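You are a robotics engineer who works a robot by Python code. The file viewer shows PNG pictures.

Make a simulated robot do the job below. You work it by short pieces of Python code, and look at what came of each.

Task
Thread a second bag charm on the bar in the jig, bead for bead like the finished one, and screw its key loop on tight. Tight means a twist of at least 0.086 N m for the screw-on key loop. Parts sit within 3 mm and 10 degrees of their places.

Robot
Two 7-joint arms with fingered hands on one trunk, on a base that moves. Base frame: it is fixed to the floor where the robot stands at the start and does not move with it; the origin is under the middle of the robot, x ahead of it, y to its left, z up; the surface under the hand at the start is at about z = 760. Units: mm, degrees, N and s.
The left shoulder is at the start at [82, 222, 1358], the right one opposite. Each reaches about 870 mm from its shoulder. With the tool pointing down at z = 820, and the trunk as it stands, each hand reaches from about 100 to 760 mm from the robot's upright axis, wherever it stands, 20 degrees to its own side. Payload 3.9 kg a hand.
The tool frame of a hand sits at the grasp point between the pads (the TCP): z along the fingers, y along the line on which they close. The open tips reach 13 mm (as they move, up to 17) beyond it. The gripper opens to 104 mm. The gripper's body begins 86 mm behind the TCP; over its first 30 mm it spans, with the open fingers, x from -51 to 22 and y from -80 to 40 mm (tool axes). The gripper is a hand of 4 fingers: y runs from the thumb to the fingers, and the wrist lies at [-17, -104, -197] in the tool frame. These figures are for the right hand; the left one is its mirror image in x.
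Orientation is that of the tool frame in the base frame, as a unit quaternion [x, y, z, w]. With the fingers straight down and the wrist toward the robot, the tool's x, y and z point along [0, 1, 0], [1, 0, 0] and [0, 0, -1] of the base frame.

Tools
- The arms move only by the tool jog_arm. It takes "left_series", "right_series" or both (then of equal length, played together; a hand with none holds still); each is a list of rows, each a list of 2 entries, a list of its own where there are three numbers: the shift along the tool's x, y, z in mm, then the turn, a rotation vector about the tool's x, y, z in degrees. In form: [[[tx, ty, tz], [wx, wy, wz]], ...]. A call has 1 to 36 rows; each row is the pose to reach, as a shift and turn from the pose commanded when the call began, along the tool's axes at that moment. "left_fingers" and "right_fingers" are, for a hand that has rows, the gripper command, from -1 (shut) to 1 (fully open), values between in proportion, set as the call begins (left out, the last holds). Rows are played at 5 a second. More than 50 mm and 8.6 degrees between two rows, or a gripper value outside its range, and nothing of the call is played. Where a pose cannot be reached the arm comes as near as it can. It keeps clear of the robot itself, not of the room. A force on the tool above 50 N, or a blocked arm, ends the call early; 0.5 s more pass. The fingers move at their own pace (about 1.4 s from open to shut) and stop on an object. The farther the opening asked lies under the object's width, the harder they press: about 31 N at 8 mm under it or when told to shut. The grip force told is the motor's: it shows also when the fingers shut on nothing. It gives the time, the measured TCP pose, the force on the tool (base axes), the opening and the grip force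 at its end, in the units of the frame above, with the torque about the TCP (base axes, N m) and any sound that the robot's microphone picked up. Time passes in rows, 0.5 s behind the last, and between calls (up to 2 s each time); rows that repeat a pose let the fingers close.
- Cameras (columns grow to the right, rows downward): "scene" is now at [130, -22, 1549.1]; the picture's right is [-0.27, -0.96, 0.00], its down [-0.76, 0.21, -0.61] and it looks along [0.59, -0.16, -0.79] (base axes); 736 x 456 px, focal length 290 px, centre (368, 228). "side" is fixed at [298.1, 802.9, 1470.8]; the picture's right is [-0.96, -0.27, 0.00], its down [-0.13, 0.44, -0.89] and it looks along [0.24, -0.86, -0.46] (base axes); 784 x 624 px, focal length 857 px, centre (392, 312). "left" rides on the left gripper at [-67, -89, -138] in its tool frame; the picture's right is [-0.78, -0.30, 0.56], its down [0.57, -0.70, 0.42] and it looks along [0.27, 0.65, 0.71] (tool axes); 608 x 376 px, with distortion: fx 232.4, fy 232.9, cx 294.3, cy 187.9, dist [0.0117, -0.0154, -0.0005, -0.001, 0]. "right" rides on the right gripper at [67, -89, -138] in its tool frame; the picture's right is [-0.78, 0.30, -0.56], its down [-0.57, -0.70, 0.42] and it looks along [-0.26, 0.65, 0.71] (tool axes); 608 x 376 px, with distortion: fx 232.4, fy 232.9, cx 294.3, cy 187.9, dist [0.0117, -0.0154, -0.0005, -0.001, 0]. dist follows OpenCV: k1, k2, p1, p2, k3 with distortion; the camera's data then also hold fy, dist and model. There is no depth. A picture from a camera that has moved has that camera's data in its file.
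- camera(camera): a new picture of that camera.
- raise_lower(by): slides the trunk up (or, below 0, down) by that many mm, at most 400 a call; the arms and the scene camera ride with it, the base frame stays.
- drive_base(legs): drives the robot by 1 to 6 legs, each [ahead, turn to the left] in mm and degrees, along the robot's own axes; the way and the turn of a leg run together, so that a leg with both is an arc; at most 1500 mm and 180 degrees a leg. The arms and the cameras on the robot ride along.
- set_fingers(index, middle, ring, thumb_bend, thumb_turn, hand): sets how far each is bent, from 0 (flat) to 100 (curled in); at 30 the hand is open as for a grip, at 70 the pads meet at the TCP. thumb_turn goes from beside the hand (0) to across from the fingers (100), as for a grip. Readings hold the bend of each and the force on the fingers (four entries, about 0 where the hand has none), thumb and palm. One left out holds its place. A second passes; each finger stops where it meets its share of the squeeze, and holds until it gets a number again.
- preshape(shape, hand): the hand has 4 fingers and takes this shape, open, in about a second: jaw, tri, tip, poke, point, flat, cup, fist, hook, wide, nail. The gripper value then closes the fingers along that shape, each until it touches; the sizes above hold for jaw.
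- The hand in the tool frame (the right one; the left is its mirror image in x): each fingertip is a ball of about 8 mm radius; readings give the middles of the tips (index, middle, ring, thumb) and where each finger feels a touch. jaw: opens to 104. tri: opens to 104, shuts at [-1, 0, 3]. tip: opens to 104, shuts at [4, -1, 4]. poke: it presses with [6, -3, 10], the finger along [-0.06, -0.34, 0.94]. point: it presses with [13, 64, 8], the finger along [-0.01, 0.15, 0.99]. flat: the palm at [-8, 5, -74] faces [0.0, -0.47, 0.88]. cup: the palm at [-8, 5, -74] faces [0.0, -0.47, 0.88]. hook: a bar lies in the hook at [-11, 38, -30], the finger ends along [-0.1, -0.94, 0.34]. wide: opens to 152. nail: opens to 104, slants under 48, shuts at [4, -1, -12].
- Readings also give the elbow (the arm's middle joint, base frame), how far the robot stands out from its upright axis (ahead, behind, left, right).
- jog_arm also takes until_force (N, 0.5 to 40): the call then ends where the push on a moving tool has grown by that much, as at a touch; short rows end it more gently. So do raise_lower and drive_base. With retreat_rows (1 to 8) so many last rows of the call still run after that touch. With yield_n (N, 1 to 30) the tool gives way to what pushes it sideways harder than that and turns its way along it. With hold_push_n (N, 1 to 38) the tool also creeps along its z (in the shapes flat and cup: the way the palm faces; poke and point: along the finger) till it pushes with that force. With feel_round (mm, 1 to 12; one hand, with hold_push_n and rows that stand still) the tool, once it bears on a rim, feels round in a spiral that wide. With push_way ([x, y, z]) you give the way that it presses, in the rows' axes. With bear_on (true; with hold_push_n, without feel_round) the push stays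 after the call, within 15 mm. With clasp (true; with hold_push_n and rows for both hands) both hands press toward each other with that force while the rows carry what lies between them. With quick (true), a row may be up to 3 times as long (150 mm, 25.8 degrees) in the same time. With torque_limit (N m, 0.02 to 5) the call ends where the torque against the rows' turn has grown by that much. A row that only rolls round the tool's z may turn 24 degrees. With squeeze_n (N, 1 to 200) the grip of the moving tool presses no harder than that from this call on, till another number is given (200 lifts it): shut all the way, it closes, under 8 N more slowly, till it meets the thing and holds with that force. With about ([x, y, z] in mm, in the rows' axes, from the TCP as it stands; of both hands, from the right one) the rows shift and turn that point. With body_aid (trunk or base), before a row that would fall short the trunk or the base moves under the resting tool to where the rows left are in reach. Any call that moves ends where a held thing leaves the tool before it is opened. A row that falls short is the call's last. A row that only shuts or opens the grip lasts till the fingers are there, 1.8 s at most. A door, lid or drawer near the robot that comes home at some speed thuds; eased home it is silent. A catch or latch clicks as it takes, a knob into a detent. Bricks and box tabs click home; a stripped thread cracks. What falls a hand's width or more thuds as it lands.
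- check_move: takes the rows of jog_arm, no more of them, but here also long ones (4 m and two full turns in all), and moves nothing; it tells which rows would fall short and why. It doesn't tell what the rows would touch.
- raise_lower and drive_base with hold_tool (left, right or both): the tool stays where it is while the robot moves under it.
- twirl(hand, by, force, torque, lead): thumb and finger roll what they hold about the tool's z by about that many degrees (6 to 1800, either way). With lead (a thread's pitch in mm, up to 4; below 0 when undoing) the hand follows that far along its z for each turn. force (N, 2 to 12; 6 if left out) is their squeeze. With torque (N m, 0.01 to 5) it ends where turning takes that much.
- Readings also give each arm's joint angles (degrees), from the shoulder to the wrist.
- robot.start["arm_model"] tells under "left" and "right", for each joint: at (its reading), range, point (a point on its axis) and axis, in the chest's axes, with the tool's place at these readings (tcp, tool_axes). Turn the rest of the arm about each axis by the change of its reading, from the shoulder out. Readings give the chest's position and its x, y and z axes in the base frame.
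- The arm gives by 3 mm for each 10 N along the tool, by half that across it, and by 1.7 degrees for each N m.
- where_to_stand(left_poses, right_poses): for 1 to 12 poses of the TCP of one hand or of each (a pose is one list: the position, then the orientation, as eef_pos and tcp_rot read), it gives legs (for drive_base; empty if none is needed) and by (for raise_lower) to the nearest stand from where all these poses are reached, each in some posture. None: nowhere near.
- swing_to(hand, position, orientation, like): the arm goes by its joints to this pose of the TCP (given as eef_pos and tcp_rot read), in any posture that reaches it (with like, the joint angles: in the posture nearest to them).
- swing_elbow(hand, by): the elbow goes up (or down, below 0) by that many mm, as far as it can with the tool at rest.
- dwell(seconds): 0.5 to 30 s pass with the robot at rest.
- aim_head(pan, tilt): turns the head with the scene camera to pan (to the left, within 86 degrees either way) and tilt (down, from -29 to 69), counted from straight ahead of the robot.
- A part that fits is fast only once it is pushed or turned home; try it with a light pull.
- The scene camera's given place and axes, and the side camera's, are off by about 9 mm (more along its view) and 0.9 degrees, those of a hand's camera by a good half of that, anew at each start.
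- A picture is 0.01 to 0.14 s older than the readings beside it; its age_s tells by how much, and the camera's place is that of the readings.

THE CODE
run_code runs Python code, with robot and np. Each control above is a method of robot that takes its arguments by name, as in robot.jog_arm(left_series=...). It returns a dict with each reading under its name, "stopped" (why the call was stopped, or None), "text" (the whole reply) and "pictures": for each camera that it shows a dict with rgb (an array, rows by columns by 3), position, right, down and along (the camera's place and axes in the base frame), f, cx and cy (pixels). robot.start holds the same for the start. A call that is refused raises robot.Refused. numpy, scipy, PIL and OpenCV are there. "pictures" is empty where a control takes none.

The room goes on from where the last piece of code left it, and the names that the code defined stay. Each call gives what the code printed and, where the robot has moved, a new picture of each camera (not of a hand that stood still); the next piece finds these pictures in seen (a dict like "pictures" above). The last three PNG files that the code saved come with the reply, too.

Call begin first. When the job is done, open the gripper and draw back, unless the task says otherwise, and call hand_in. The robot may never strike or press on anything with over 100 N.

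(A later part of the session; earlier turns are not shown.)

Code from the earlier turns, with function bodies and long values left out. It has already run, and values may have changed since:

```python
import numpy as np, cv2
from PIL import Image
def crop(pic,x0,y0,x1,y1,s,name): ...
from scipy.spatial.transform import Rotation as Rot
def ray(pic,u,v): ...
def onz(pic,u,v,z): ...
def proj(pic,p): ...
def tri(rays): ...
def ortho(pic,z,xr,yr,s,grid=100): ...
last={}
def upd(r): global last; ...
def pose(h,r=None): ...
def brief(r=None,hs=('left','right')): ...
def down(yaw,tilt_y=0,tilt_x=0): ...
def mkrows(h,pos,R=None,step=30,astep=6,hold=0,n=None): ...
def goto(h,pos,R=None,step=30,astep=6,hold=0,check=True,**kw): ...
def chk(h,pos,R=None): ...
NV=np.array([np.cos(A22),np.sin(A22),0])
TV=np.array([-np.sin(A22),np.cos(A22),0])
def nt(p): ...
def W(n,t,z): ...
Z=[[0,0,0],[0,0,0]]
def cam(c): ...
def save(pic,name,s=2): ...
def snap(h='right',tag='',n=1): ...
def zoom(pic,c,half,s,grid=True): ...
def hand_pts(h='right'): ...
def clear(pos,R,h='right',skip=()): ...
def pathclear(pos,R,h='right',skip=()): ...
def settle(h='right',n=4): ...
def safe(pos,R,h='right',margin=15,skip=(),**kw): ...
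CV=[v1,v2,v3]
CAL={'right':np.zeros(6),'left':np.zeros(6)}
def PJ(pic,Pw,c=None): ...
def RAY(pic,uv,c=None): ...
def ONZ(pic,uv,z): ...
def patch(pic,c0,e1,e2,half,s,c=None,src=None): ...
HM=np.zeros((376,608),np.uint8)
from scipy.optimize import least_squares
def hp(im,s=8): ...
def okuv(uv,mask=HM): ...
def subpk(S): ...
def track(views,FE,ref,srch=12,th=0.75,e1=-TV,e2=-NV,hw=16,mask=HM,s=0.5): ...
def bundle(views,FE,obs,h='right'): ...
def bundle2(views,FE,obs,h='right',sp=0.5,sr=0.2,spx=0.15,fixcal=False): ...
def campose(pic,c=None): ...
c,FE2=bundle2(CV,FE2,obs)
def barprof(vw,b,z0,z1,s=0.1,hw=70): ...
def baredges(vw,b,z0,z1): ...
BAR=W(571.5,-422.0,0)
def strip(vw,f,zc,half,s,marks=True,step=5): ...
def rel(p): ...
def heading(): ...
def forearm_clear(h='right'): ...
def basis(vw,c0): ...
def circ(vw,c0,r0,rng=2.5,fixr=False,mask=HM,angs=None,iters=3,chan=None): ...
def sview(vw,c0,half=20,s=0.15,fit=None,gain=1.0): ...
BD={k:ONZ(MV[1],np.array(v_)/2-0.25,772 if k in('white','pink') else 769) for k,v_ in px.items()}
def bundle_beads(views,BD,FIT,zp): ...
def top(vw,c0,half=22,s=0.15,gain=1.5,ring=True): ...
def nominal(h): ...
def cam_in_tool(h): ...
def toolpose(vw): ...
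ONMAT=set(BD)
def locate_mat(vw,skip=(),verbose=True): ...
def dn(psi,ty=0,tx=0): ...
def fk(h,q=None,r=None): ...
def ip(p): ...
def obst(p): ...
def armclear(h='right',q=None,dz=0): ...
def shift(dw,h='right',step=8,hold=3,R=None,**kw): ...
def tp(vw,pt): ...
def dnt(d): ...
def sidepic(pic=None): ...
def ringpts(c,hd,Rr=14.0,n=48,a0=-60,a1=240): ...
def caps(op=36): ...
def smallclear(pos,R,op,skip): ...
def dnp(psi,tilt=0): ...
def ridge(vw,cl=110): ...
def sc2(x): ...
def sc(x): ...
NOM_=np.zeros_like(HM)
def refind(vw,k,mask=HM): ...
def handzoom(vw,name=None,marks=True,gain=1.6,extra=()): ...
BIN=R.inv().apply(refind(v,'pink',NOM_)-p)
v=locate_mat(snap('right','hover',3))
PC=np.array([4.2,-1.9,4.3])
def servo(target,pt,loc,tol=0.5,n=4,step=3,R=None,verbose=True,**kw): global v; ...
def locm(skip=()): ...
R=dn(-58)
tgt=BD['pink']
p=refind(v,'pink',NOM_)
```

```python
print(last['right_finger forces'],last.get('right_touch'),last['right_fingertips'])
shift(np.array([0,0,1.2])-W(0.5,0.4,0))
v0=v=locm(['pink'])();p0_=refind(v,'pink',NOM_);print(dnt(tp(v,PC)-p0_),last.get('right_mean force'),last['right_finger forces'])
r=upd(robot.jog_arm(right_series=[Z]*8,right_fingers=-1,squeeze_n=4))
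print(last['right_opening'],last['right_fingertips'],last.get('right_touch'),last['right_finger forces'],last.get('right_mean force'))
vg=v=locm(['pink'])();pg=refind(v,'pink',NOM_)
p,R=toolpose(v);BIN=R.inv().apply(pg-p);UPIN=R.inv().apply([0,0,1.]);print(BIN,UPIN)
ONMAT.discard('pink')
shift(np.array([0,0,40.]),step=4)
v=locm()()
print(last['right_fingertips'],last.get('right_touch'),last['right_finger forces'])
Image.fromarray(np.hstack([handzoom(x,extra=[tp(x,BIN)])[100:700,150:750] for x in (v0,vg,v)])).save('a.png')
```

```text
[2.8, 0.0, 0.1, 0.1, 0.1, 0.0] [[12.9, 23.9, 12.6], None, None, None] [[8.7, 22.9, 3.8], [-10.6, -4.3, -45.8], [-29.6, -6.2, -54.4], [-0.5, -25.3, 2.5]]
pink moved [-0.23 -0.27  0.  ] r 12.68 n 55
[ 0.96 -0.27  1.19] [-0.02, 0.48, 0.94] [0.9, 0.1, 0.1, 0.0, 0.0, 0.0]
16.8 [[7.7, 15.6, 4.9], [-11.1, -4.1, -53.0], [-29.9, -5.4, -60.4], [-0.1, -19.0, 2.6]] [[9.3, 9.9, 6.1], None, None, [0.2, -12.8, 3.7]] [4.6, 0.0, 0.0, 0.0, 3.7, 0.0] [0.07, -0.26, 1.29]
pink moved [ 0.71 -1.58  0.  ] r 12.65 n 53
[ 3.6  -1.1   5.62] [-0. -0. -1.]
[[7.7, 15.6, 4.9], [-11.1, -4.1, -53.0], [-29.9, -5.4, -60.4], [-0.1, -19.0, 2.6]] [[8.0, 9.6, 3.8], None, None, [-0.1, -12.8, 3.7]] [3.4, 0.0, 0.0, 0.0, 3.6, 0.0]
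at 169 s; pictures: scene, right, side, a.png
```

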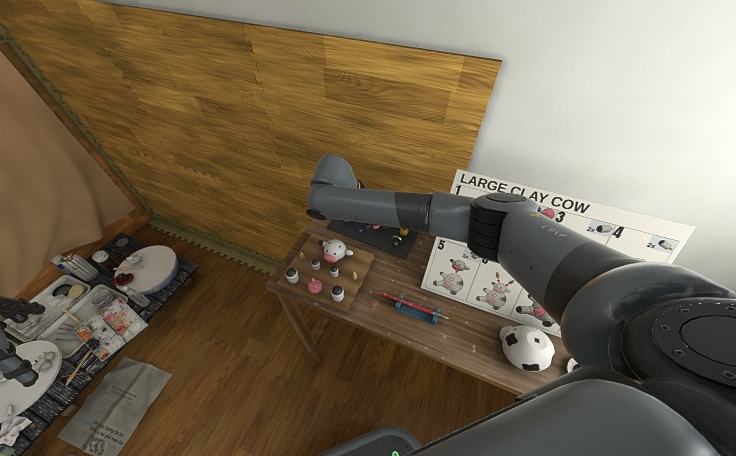

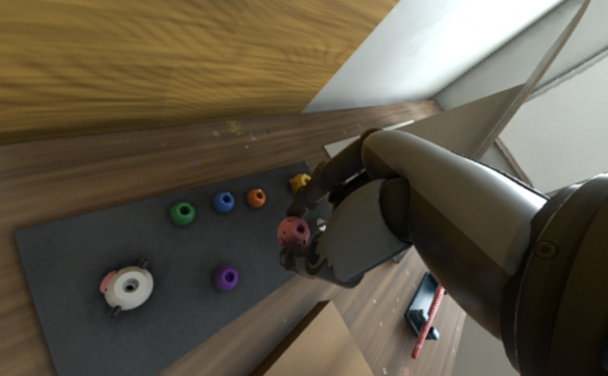

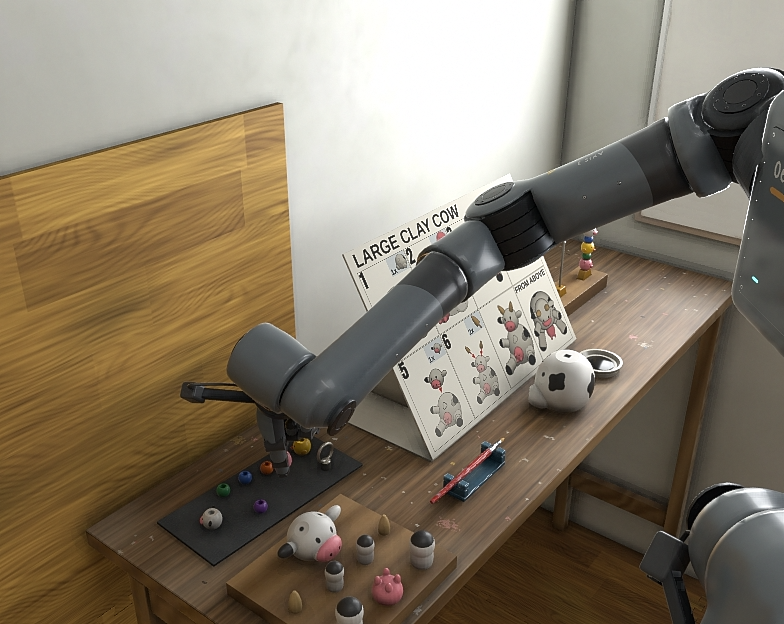

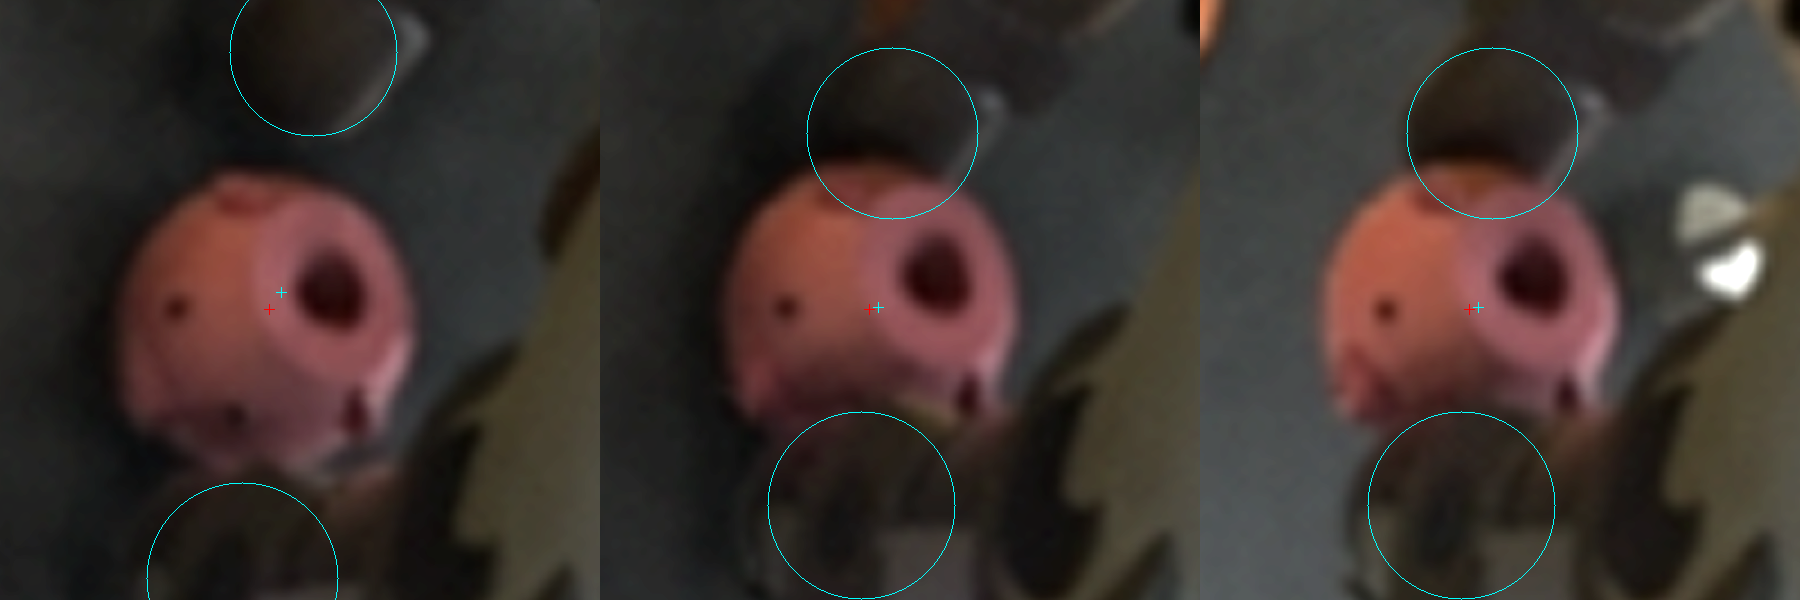

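```python
def sph_hit(vw,uv,c,rad):
    o,d=RAY(vw,uv);b=(c-o)@d;q=rad**2-(np.linalg.norm(c-o)**2-b*b)
    return o+d*(b-np.sqrt(max(q,0)))
def darkblob(vw,uv0,rad=6.5,ch=None):
    g=vw['rgb'].astype(np.float32);g=g.max(2) if ch is None else g[...,ch]
    uv=np.array(uv0,float)
    for it in range(4):
        a=np.arange(-rad,rad+.01,0.1);X,Y=np.meshgrid(a,a);I=cv2.remap(g,(X+uv[0]).astype(np.float32),(Y+uv[1]).astype(np.float32),cv2.INTER_CUBIC)
        rr=np.hypot(X,Y);rim=np.median(I[(rr>rad*.85)&(rr<rad)]);lo=I[rr<rad*.6].min()
        w=np.clip(((rim*0.65+lo*0.35)-I)/(0.15*(rim-lo)),0,1)*(rr<rad)
        uv=uv+[(w*X).sum()/w.sum(),(w*Y).sum()/w.sum()]
    return uv,np.sqrt(w.sum()*0.01/np.pi)
def free_angs(vw,c0,excl=42):
    o,d,D,e1,e2=basis(vw,c0);p,R=toolpose(vw);A=np.arange(0,360,2.)
    keep=np.ones(len(A),bool)
    for i,ex in ((0,excl-10),(3,excl+12)):
        q=p+R.apply(vw['tips'][i])-c0;a=np.degrees(np.arctan2(q@e2,q@e1));keep&=np.abs((A-a+180)%360-180)>ex
    return A[keep]
def inhand(vw,b0,r0,hh,eye=None,rad=6.5,show=None):
    p,R=toolpose(vw);c0=p+R.apply(b0)
    f=circ(vw,c0,r0,2,fixr=False,mask=NOM_,angs=free_angs(vw,c0))
    c=f['c'];uv,hr=darkblob(vw,PJ(vw,c+R.apply([0,0,-hh])),rad)
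    ax=sph_hit(vw,uv,c,hh)-c;ax/=np.linalg.norm(ax)
    out=dict(c=R.inv().apply(c-p),ax=R.inv().apply(ax),r=f['r'],n=f['n'],hr=hr,f=f,uv=uv)
    s=f"c {out['c']} r {f['r']:.2f} n {f['n']} axis tilt(x,y) deg {np.degrees(out['ax'][:2])} hole px {hr:.1f}"
    if eye is not None:
        e,_=darkblob(vw,eye,3.0);q=R.inv().apply(sph_hit(vw,e,c,12.2)-c)
        Rr=Rot.align_vectors([[0,0,-1]],[out['ax']])[0];q=Rr.apply(q);s+=f" eye az(tool, from y to x) {np.degrees(np.arctan2(q[0],q[1])):.1f} up {-q[2]:.1f}"
    print(s);return out
vh=v
for x in (v0,vg,vh): o_=inhand(x,BIN,12.5,10,eye=(284,231))
Image.fromarray(np.hstack([sview(x,tp(x,BIN),18,0.06,inhand(x,BIN,12.5,10)['f'],1.8) for x in (v0,vg,vh)])).save('a.png')
```

```text
c [ 3.23 -2.17  6.14] r 12.69 n 68 axis tilt(x,y) deg [-0.06 -1.31] hole px 4.1 eye az(tool, from y to x) 120.0 up 2.6
c [ 3.63 -1.02  5.59] r 12.70 n 80 axis tilt(x,y) deg [-0.41 -0.69] hole px 4.1 eye az(tool, from y to x) 127.7 up 3.5
c [ 3.6  -1.13  5.64] r 12.73 n 75 axis tilt(x,y) deg [ 0.35 -1.29] hole px 4.1 eye az(tool, from y to x) 128.8 up 4.2
c [ 3.23 -2.17  6.14] r 12.69 n 68 axis tilt(x,y) deg [-0.06 -1.31] hole px 4.1
c [ 3.63 -1.02  5.59] r 12.70 n 80 axis tilt(x,y) deg [-0.41 -0.69] hole px 4.1
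c [ 3.6  -1.13  5.64] r 12.73 n 75 axis tilt(x,y) deg [ 0.35 -1.29] hole px 4.1
at 169 s; pictures: a.png
```

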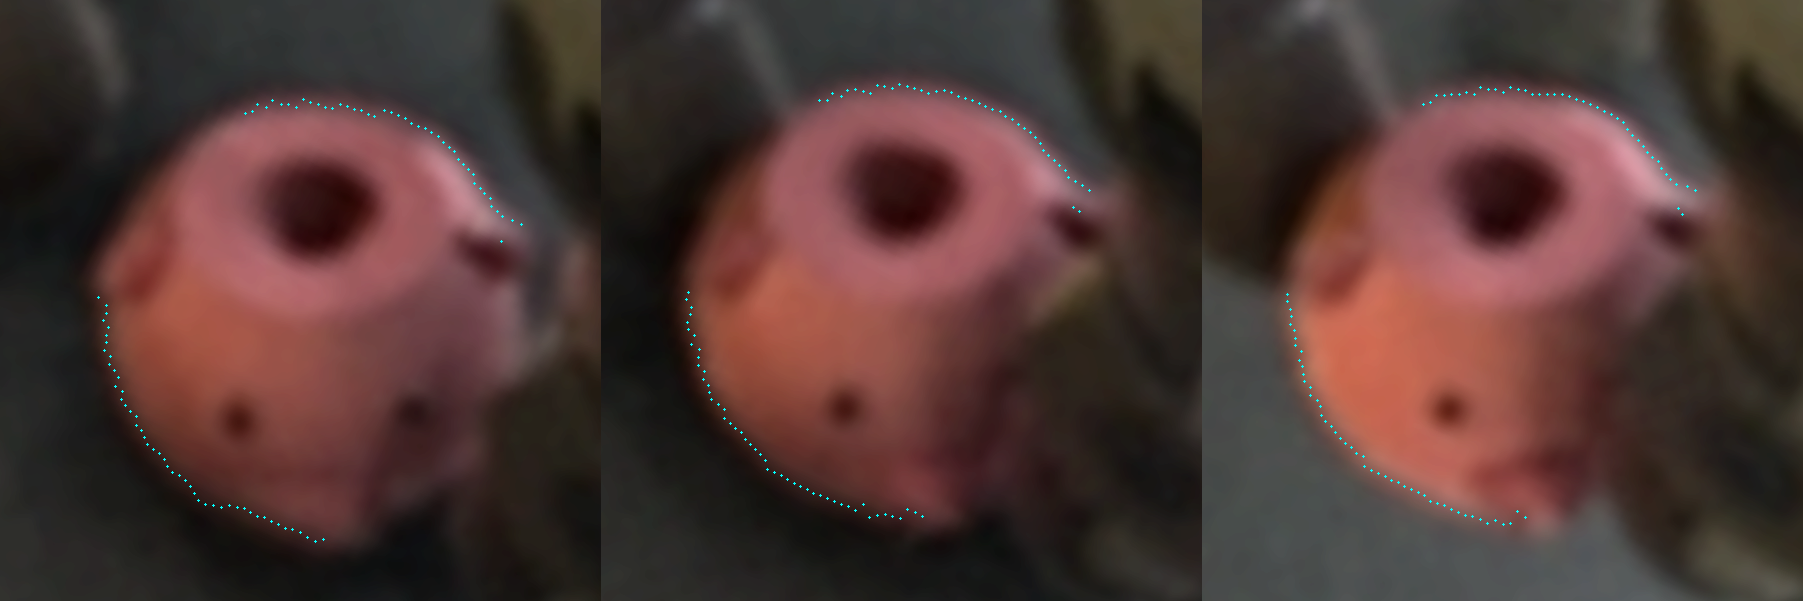

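```python
HIN=inhand(vh,BIN,12.5,10);BIN=HIN['c'].copy()
def to_jig():
    p,R=pose('right')
    safe(np.array([p[0],p[1],870]),R,step=12,margin=8)
    safe(rel([470,-200,960]),down(heading()-15),step=20,astep=5,hold=1)
    print('travel',armclear(),last['right_joint angles'],nt(np.array(last['right_elbow'])))
    r=upd(robot.drive_base(legs=[[0,-25-heading()]]))
    if r['stopped']: print('STOP',r['stopped'])
    print(last['robot x, y, heading'],nt(pose('right')[0]),armclear(),last['right_finger forces'])
to_jig()
r=upd(robot.aim_head(pan=-28,tilt=38))
```

```text
c [ 3.6  -1.13  5.64] r 12.73 n 75 axis tilt(x,y) deg [ 0.35 -1.29] hole px 4.1
!! goto right err [ 0.95 -2.19 -3.  ] 0.4 None
travel {'sign': 183, 'back': 216, 'cow': 267, 'board': 274} [43.6, 82.9, -64.8, 143.6, 32.1, -78.6, 96.0] [ 475.23 -233.37 1203.  ]
[0.4, -1.6, -25.5] [ 459.47 -231.22  957.4 ] {'rwall': 153, 'cow': 238, 'sign': 256, 'table': 309} [3.4, 0.0, 0.0, 0.0, 3.6, 0.0]
at 178 s; pictures: scene, right, left, side
```

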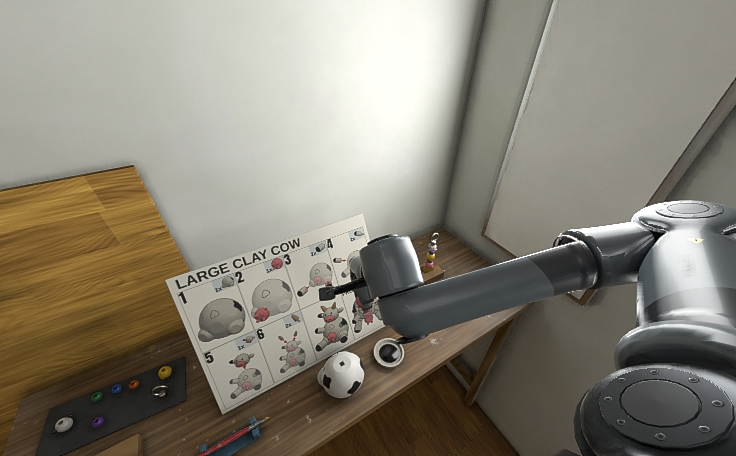

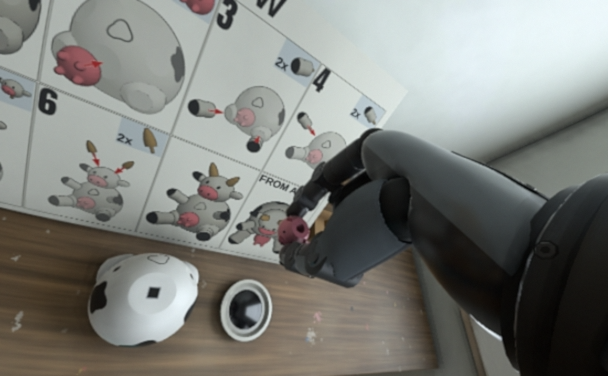

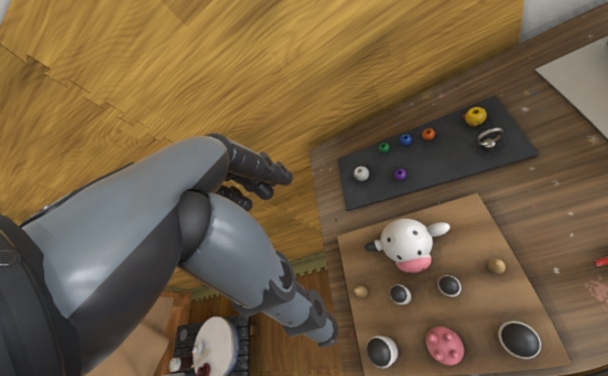

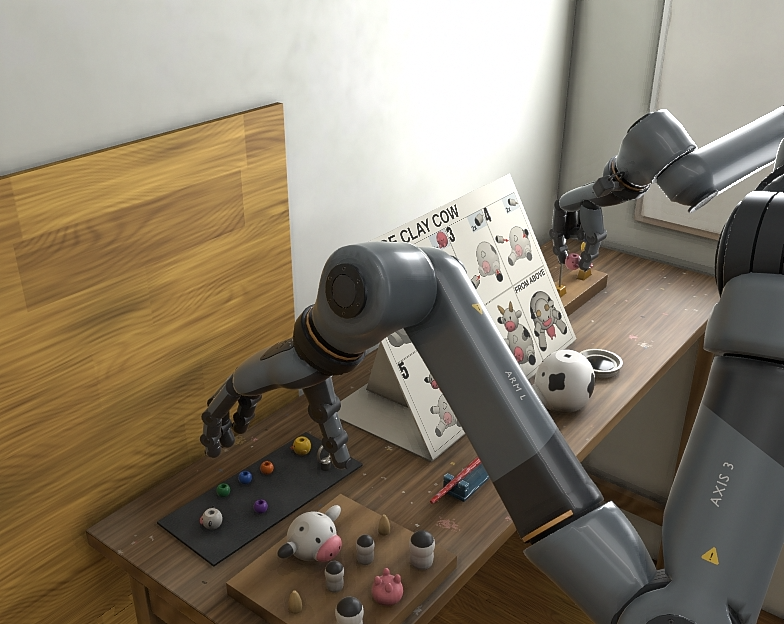

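```python
PSI=26;R=dn(PSI)
safe(W(470,-430,955),dn(5),step=20,astep=5)
print(armclear(),nt(np.array(last['right_elbow'])))
tgt=BAR+[0,0,897.5+10+28]
print(pathclear(tgt-R.apply(BIN),R))
safe(W(530,-425,950),R,step=15,astep=5,hold=3);vj1=snap('right','jig',3)
print(armclear(),nt(np.array(last['right_elbow'])))
safe(tgt-R.apply(BIN),R,step=10,astep=5,hold=3,margin=10);vj2=v=snap('right','jig',3)
print(armclear(),armclear(dz=-110),nt(np.array(last['right_elbow'])),last['right_joint angles'])
save(vj2,'a.png')
```

```text
!! goto right err [ 2.4   0.85 -1.1 ] 0.38 None
{'rwall': 145, 'fin': 248, 'sign': 278, 'bar': 281} [  60.47 -500.17 1314.7 ]
{'bar': 25, 'sign': 37, 'fin': 64}
{'rwall': 137, 'fin': 193, 'sign': 228, 'bar': 242} [ 110.68 -511.8  1263.7 ]
!! goto right err [-3.08 -2.03  0.26] 0.45 None
{'rwall': 136, 'fin': 167, 'sign': 190, 'back': 203} {'fin': 68, 'bar': 126, 'rwall': 136, 'sign': 141} [ 147.43 -505.05 1240.2 ] [47.8, 89.8, -60.5, 100.2, 99.7, -37.7, -12.1]
at 184 s; pictures: scene, right, side, a.png
```

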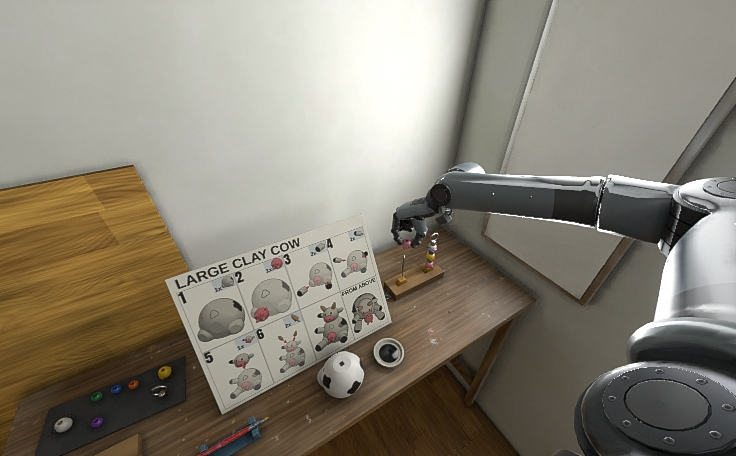

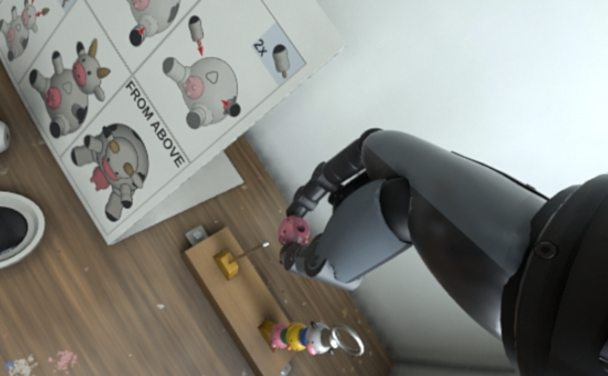

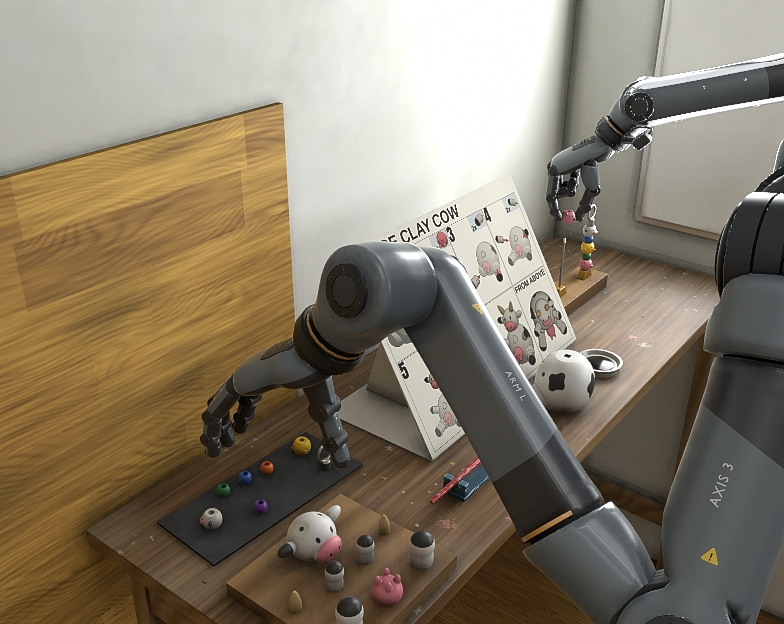

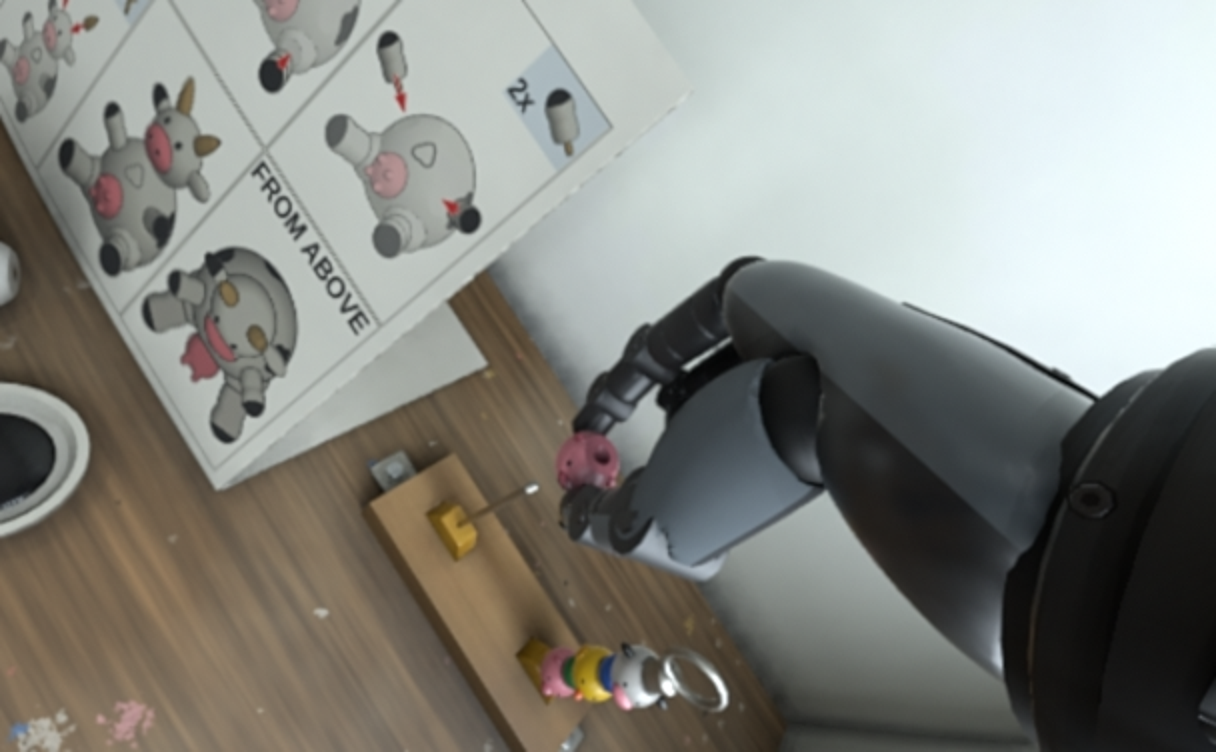

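```python
JV=CV+[vj1,vj2]
def signframe(sp):
    n0,sl,yw=sp
    e1=-(TV*np.cos(np.radians(yw))-NV*np.sin(np.radians(yw)));nn=NV*np.cos(np.radians(yw))+TV*np.sin(np.radians(yw))
    up=nn*np.sin(np.radians(sl))+np.array([0,0,np.cos(np.radians(sl))])
    return W(n0,-340,760),e1,up
SP=np.array([491.,30.,0.])
def signpts(ab,sp):
    o,e1,up=signframe(sp);return o+ab[:,:1]*e1+ab[:,1:]*up
o,e1,up=signframe(SP)
im,uv=patch(vj1,o-110*e1+140*up,e1,-up,(240,290),0.5)
g=cv2.cvtColor(im,cv2.COLOR_RGB2GRAY);m=np.zeros_like(g);m[30:-40,20:-50]=255;m[(uv[...,0]<15)|(uv[...,1]<15)]=0
cs=cv2.goodFeaturesToTrack(g,45,0.02,32,mask=m,blockSize=11).reshape(-1,2)
AB=np.c_[(cs[:,0]-240)*0.5-110,140-(cs[:,1]-290)*0.5]
for c_ in cs: cv2.circle(im,(int(c_[0]),int(c_[1])),5,(255,0,0))
im2,_=patch(CV[11],o-110*e1+140*up,e1,-up,(240,290),0.5)
Image.fromarray(np.hstack([im,im2])).save('a.png')
def bundle3(views,FE,AB,SP,obT,obS,sp=0.6,sr=0.12,spx=0.15):
    nf=len(FE);ns=len(AB);nv=len(views)
    allo=[(vi,k,uv) for vi,k,uv,_ in obT]+[(vi,k+nf,uv) for vi,k,uv,_ in obS]
    byv={vi:(np.array([k for v_,k,uv in allo if v_==vi]),np.array([uv for v_,k,uv in allo if v_==vi])) for vi in range(nv)}
    def un(x): return x[:6],x[6],x[7:10],x[10:10+2*nf].reshape(-1,2),x[10+2*nf:10+2*nf+2*ns].reshape(-1,2),x[10+2*nf+2*ns:].reshape(-1,6)
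    def res(x):
        c,z,s_,F,A_,D=un(x);Q=np.r_[np.c_[F,np.full(nf,z)],signpts(A_,s_)]
        rr=[(PJ(views[vi],Q[ks],c+D[vi])-uvs).ravel()/spx for vi,(ks,uvs) in byv.items() if len(ks)]
        return np.r_[np.concatenate(rr),(c-CAL['right'])/0.01,(F-FE[:,:2]).ravel()*1e-2,(A_-AB).ravel()*1e-2,(D/np.r_[[sp]*3,[sr]*3]).ravel()]
    x0=np.r_[CAL['right'],FE[0,2],SP,FE[:,:2].ravel(),AB.ravel(),np.concatenate([vw.get('c',CAL['right'])-CAL['right'] for vw in views])]
    s=least_squares(res,x0,loss='soft_l1',f_scale=2,max_nfev=30)
    rr=s.fun[:2*len(allo)]*spx;c,z,s_,F,A_,D=un(s.x)
    print('z',round(z,2),'sign',s_,'rms',np.sqrt(np.mean(rr**2)),'med',np.median(np.abs(rr)),'n',len(obT),len(obS))
    for vi in range(nv): views[vi]['c']=c+D[vi]
    return np.c_[F,np.full(nf,z)],A_,s_,D
for it,sr_ in enumerate((14,5,4)):
    o,e1,up=signframe(SP)
    obT=track(JV,FE2,CV[0],srch=8 if it==0 else 4,th=0.78);obS=track(JV,signpts(AB,SP),vj1,srch=sr_,th=0.85,e1=e1,e2=-up)
    FE2,AB,SP,D=bundle3(JV,FE2,AB,SP,obT,obS)
print(D)
b=BAR+[0,0,850]
for z0,z1 in [(805,825),(825,850),(850,880)]:
    A=[];y=[]
    for i,vw in enumerate(JV):
        e=baredges(vw,b,z0,z1)
        if e is None or min(e[2],e[3])<0.5: continue
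        A.append(e[4][:2]);y.append((e[0]+e[1])/2)
    s=np.linalg.lstsq(np.array(A),np.array(y),rcond=None)[0]
    print(z0,z1,nt(b+np.r_[s,0]),'res',np.array(A)@s-y)
Image.fromarray(np.hstack([strip(JV[i],BAR,892,(70,150),0.1,step=2) for i in (0,2,3,4,5,7,8,9,11,12,13)])).save('b.png')
```

```text
z 759.25 sign [485.16  29.98  -0.43] rms 0.1646615890665219 med 0.035601141758604626 n 174 257
z 759.31 sign [485.08  29.95  -0.39] rms 0.09877477251484819 med 0.032738287621768336 n 172 256
z 759.31 sign [485.06  29.95  -0.38] rms 0.09810137106845052 med 0.03292637909780183 n 172 256
[[-0.51 -0.23  0.57  0.    0.   -0.05]
 [ 0.92  0.03 -0.48 -0.02  0.06 -0.07]
 [-0.38  0.42 -0.13 -0.12  0.02  0.03]
 [-0.15 -0.54  0.92  0.12  0.06 -0.03]
 [-1.64  0.68 -0.87  0.06  0.06 -0.06]
 [ 0.34 -0.02 -0.12  0.05  0.02  0.03]
 [ 0.61  0.15  0.02  0.13 -0.03 -0.01]
 [ 0.11  0.43 -1.06 -0.06  0.01 -0.12]
 [ 0.38 -0.01  0.65 -0.   -0.09  0.19]
 [ 0.91  0.41  0.5   0.05  0.05 -0.01]
 [-0.47  0.47 -0.2   0.02 -0.04 -0.03]
 [ 0.52 -0.01 -0.74 -0.03  0.01  0.07]
 [ 0.43 -0.4   1.07  0.02 -0.07  0.05]
 [-0.4  -0.93  0.56 -0.03 -0.12  0.09]]
805 825 [ 571.25 -422.09  850.  ] res [ 0.01 -0.13  0.12 -0.01 -0.06 -0.24 -0.18 -0.11 -0.22  0.28  0.18  0.17  0.17]
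825 850 [ 571.37 -421.9   850.  ] res [-0.03 -0.28  0.22  0.18 -0.27 -0.25 -0.24  0.2   0.3   0.3  -0.08 -0.08]
850 880 [ 571.44 -421.93  850.  ] res [-0.03 -0.06 -0.03 -0.18 -0.29 -0.16 -0.17  0.13  0.33  0.24  0.19]
at 184 s; pictures: a.png, b.png
```

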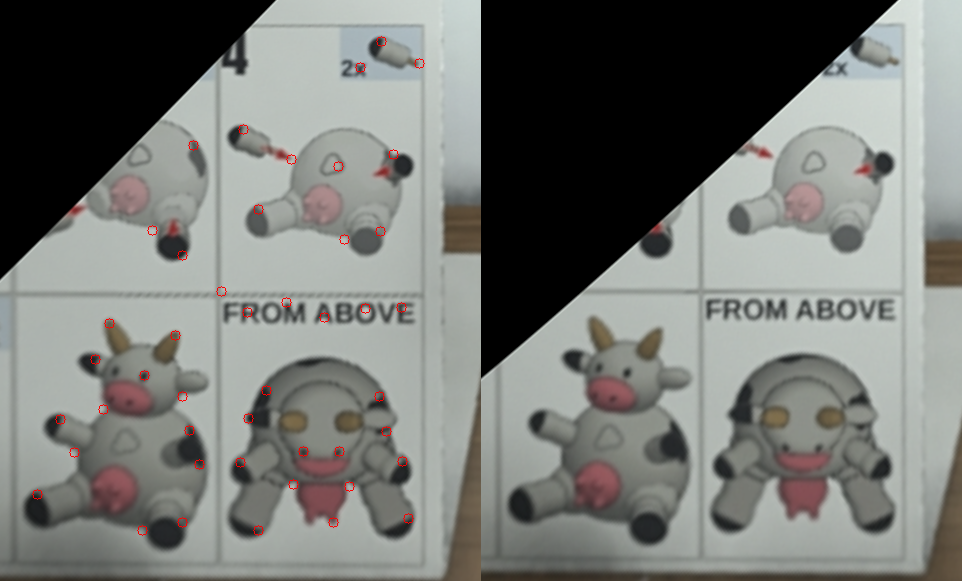

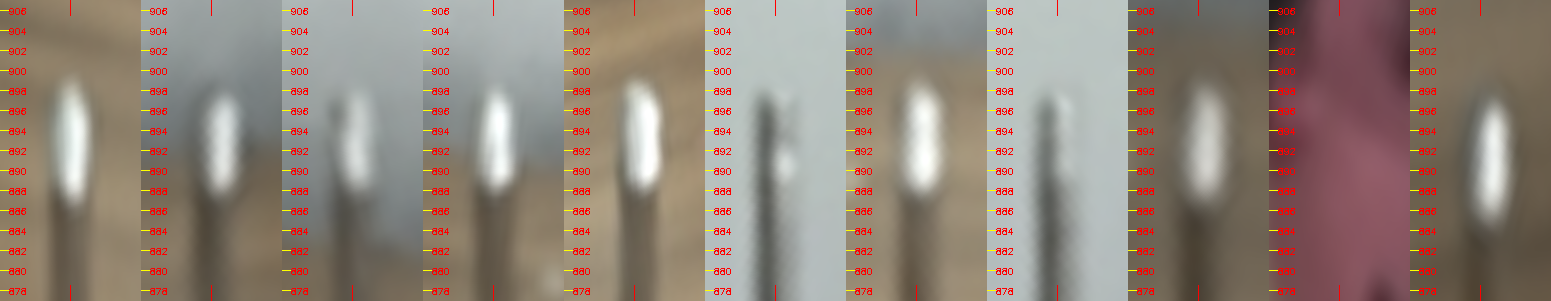

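```python
BAR=W(571.4,-421.95,0);BTOP=897.3
HM2=HM.copy();cv2.circle(HM2,(294,232),22,255,-1)
def locate_jig(vw,verbose=False):
    vw.pop('c',None);o,e1,up=signframe(SP);SQ=signpts(AB,SP)
    for sr_ in (9,4):
        obT=track([vw],FE2,CV[0],srch=sr_,th=0.8,mask=HM2);obS=track([vw],SQ,vj1,srch=sr_,th=0.88,e1=e1,e2=-up,mask=HM2)
        Q=np.array([FE2[k] for _,k,_,_ in obT]+[SQ[k] for _,k,_,_ in obS]);U=np.array([o_[2] for o_ in obT+obS])
        s=least_squares(lambda x:np.r_[(PJ(vw,Q,CAL['right']+x)-U).ravel()/0.12,x/np.r_[[1.0]*3,[.15]*3]],np.zeros(6),loss='soft_l1',f_scale=1.5)
        vw['c']=CAL['right']+s.x
    if verbose: print('jig',len(obT),len(obS),s.x,'med',np.median(np.abs(s.fun[:-6]))*0.12)
    return vw
def locj(): return locate_jig(snap('right','j',2))
v=locate_jig(snap('right','j',2),True)
H2=inhand(v,BIN,12.5,10)
servo(BAR+[0,0,BTOP+10+3],BIN,locj,tol=0.3,n=5,step=4,R=dn(PSI))
H2=inhand(v,BIN,12.5,10);print(toolpose(v)[1].apply([0,0,1]))
e=baredges(v,BAR+[0,0,850],830,870);print(e)
handzoom(v,'a.png',extra=[tp(v,BIN),BAR+[0,0,BTOP],BAR+[0,0,880],BAR+[0,0,860]]);
crop(cam('side'),540,200,600,270,12,'b.png')
```

```text
jig 4 44 [-0.49 -0.87  0.47 -0.03 -0.09  0.1 ] med 0.024875567610493476
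c [ 3.72 -0.65  5.39] r 12.35 n 67 axis tilt(x,y) deg [-0.4  -5.28] hole px 3.5
  servo err [ 1.17  0.46 -0.  ]
  servo err [ 0.02 -0.06  0.56]
  servo err [-0.19  1.21 -0.84]
  servo err [-0.71 -0.4   0.44]
  servo err [0.02 0.28 0.02]
c [ 3.24 -1.03  5.41] r 12.57 n 57 axis tilt(x,y) deg [ 1.37 -3.68] hole px 3.6
[ 0. -0. -1.]
(np.float64(-1.6), np.float64(1.4000000000000001), np.float32(2.3912776), np.float32(1.8442966), array([-0.53, -0.84,  0.  ]))
at 190 s; pictures: scene, right, side, a.png, b.png
```

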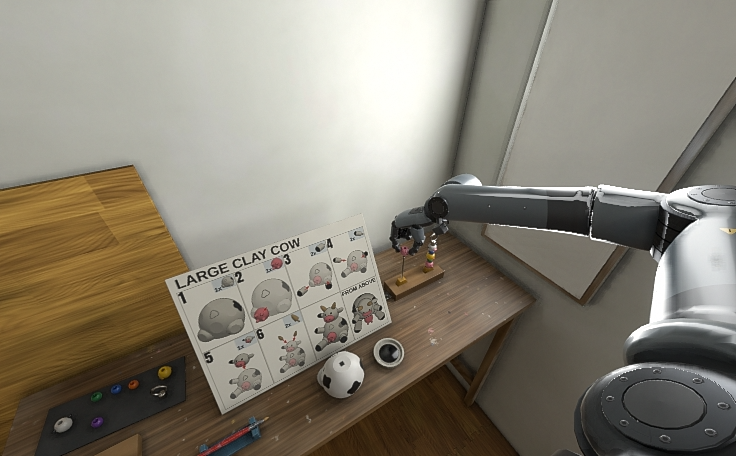

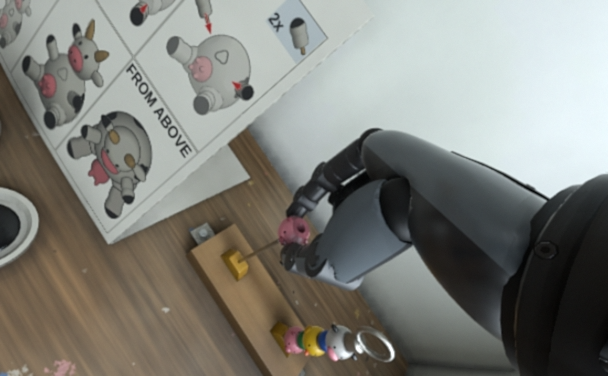

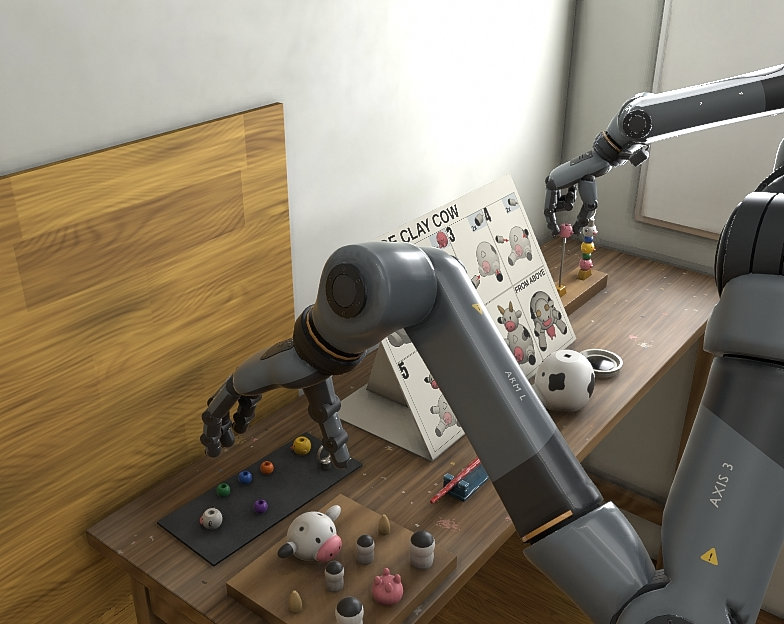

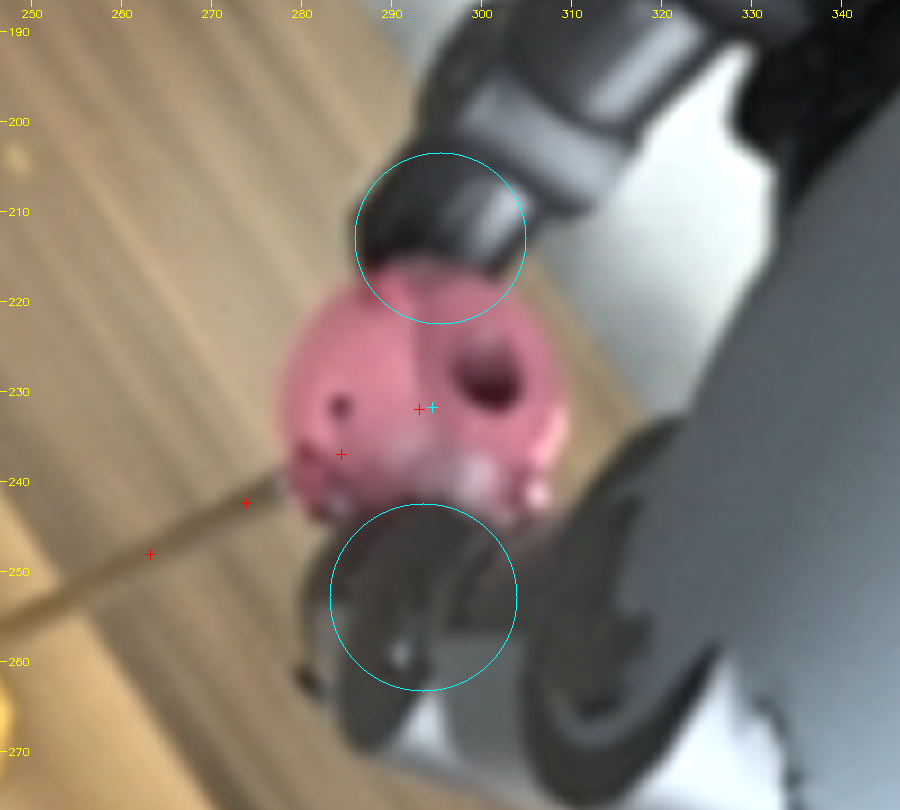

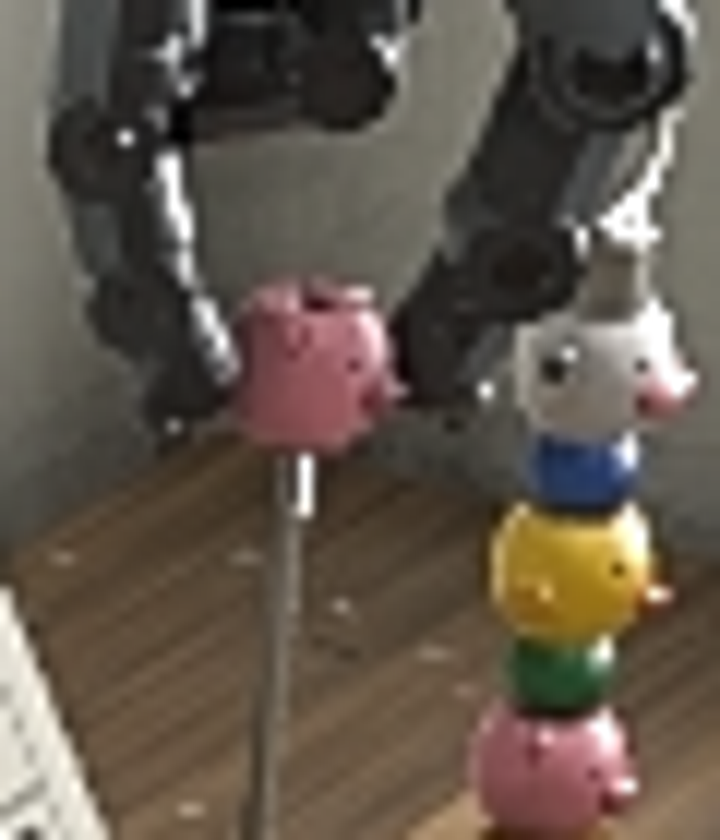

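```python
def stat(pt=None):
    global v
    v=locj();q=tp(v,BIN if pt is None else pt);d=dnt(q-BAR)
    print('off',d[:2],'z',round(q[2],2),'F',last.get('right_mean force'),'fingers',last['right_finger forces'],last['stopped'] and 'STOPPED');return q
shift(np.array([0,0,-10.]),step=1.5,until_force=2)
q=stat()
handzoom(v,'a.png',extra=[tp(v,BIN),BAR+[0,0,BTOP]]);
crop(cam('side'),540,200,600,270,12,'b.png')
```

```text
off [-1.1  0. ] z 900.03 F [0.0, 0.05, -0.03] fingers [3.2, 0.0, 0.0, 0.1, 3.2, 0.1] None
at 192 s; pictures: scene, right, side, a.png, b.png
```

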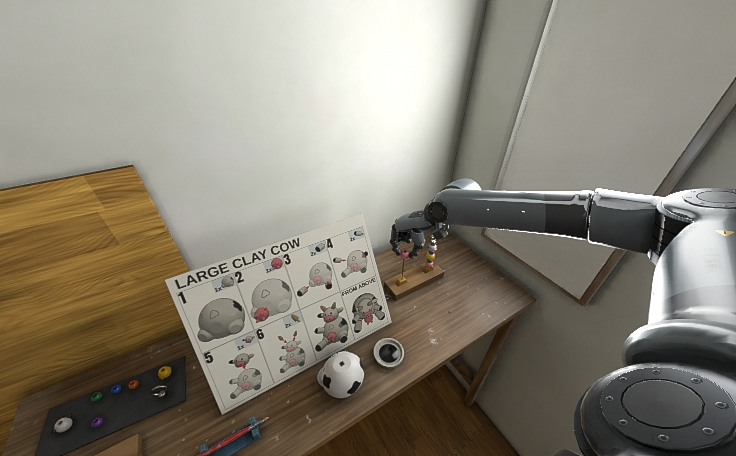

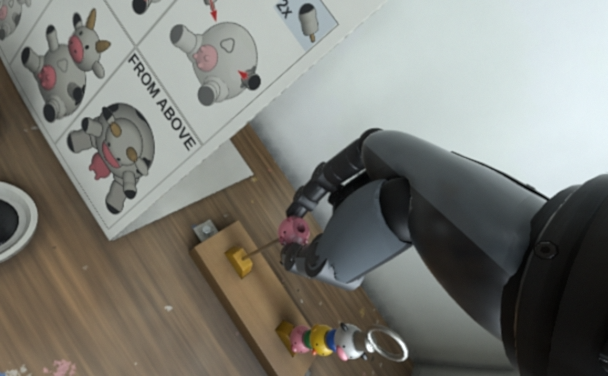

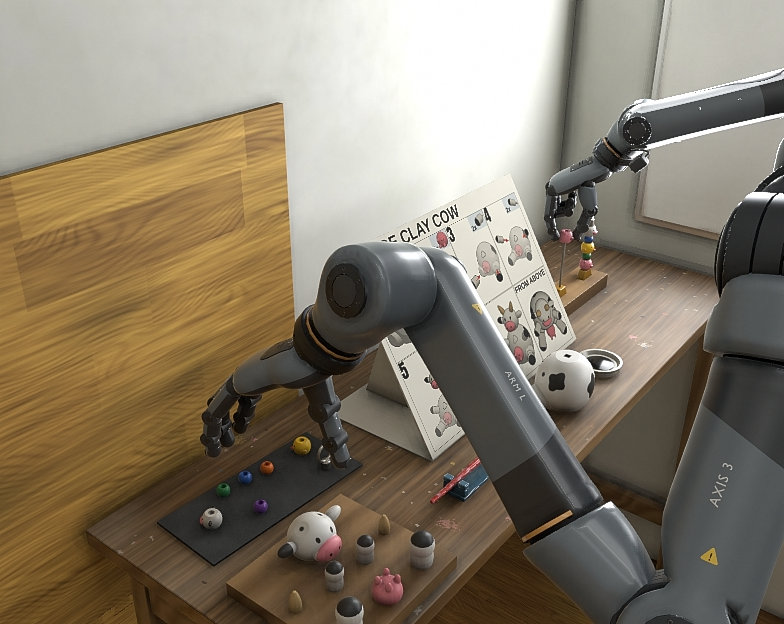

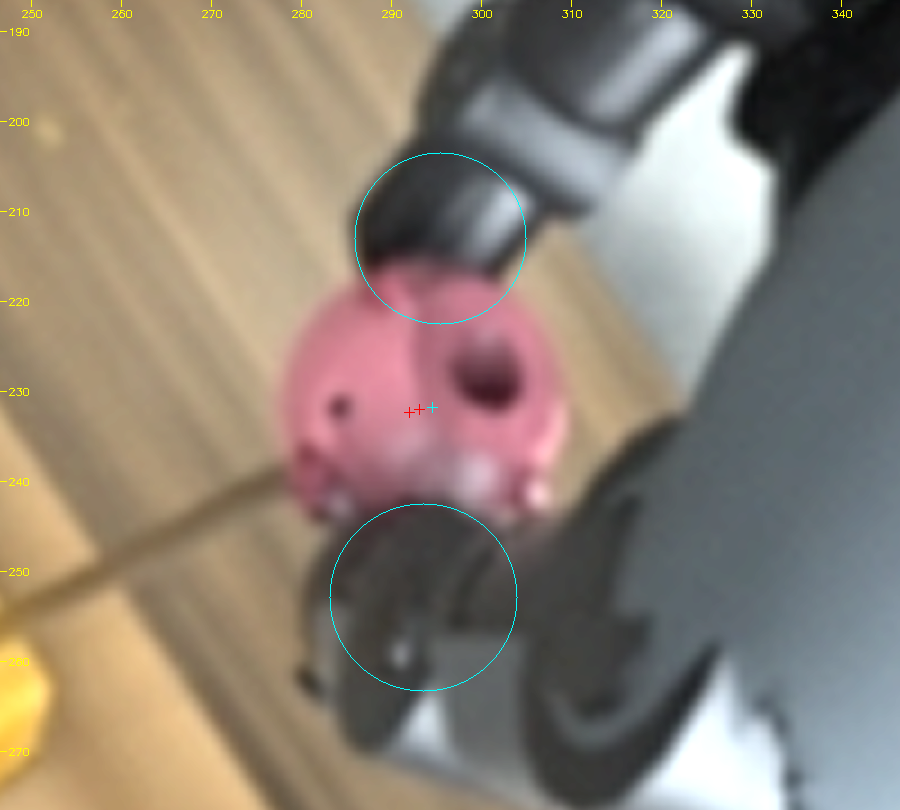

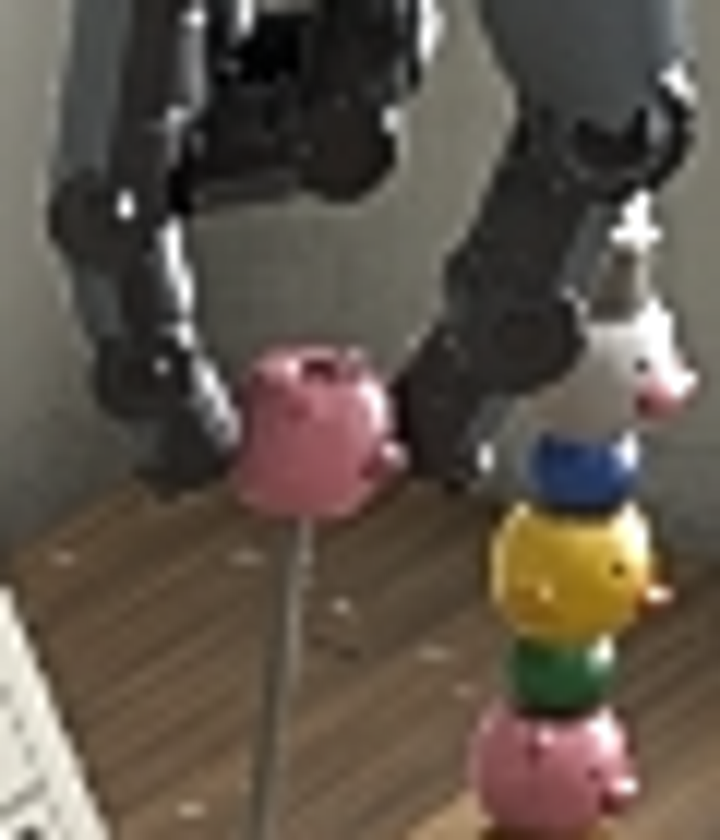

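```python
for zt in (885,865,845,832):
    r=shift(BAR+[0,0,zt]-q,step=3,until_force=2.5)
    q=stat();print(armclear())
    if r['stopped']: break
handzoom(v,'a.png',extra=[tp(v,BIN),BAR+[0,0,BTOP]]);
crop(cam('side'),530,200,620,300,9,'b.png')
```

```text
off [ 0.35 -0.47] z 884.17 F [0.09, -0.09, -0.32] fingers [3.4, 0.0, 0.0, 0.0, 3.4, 0.0] None
{'fin': 119, 'rwall': 138, 'sign': 166, 'bar': 175}
off [0.11 0.93] z 865.43 F [0.07, -0.14, 0.33] fingers [3.5, 0.0, 0.0, 0.1, 3.6, 0.1] None
{'fin': 103, 'rwall': 139, 'sign': 157, 'bar': 159}
off [ 0.46 -0.24] z 846.08 F [0.01, -0.08, -0.27] fingers [3.4, 0.0, 0.0, 0.0, 3.4, 0.0] None
{'fin': 85, 'rwall': 137, 'bar': 143, 'sign': 149}
off [-0.74  1.17] z 831.74 F [-0.61, -0.12, 0.01] fingers [3.4, 0.0, 0.0, 0.0, 3.7, 0.0] None
{'fin': 73, 'bar': 132, 'rwall': 139, 'sign': 142}
at 200 s; pictures: scene, right, side, a.png, b.png
```

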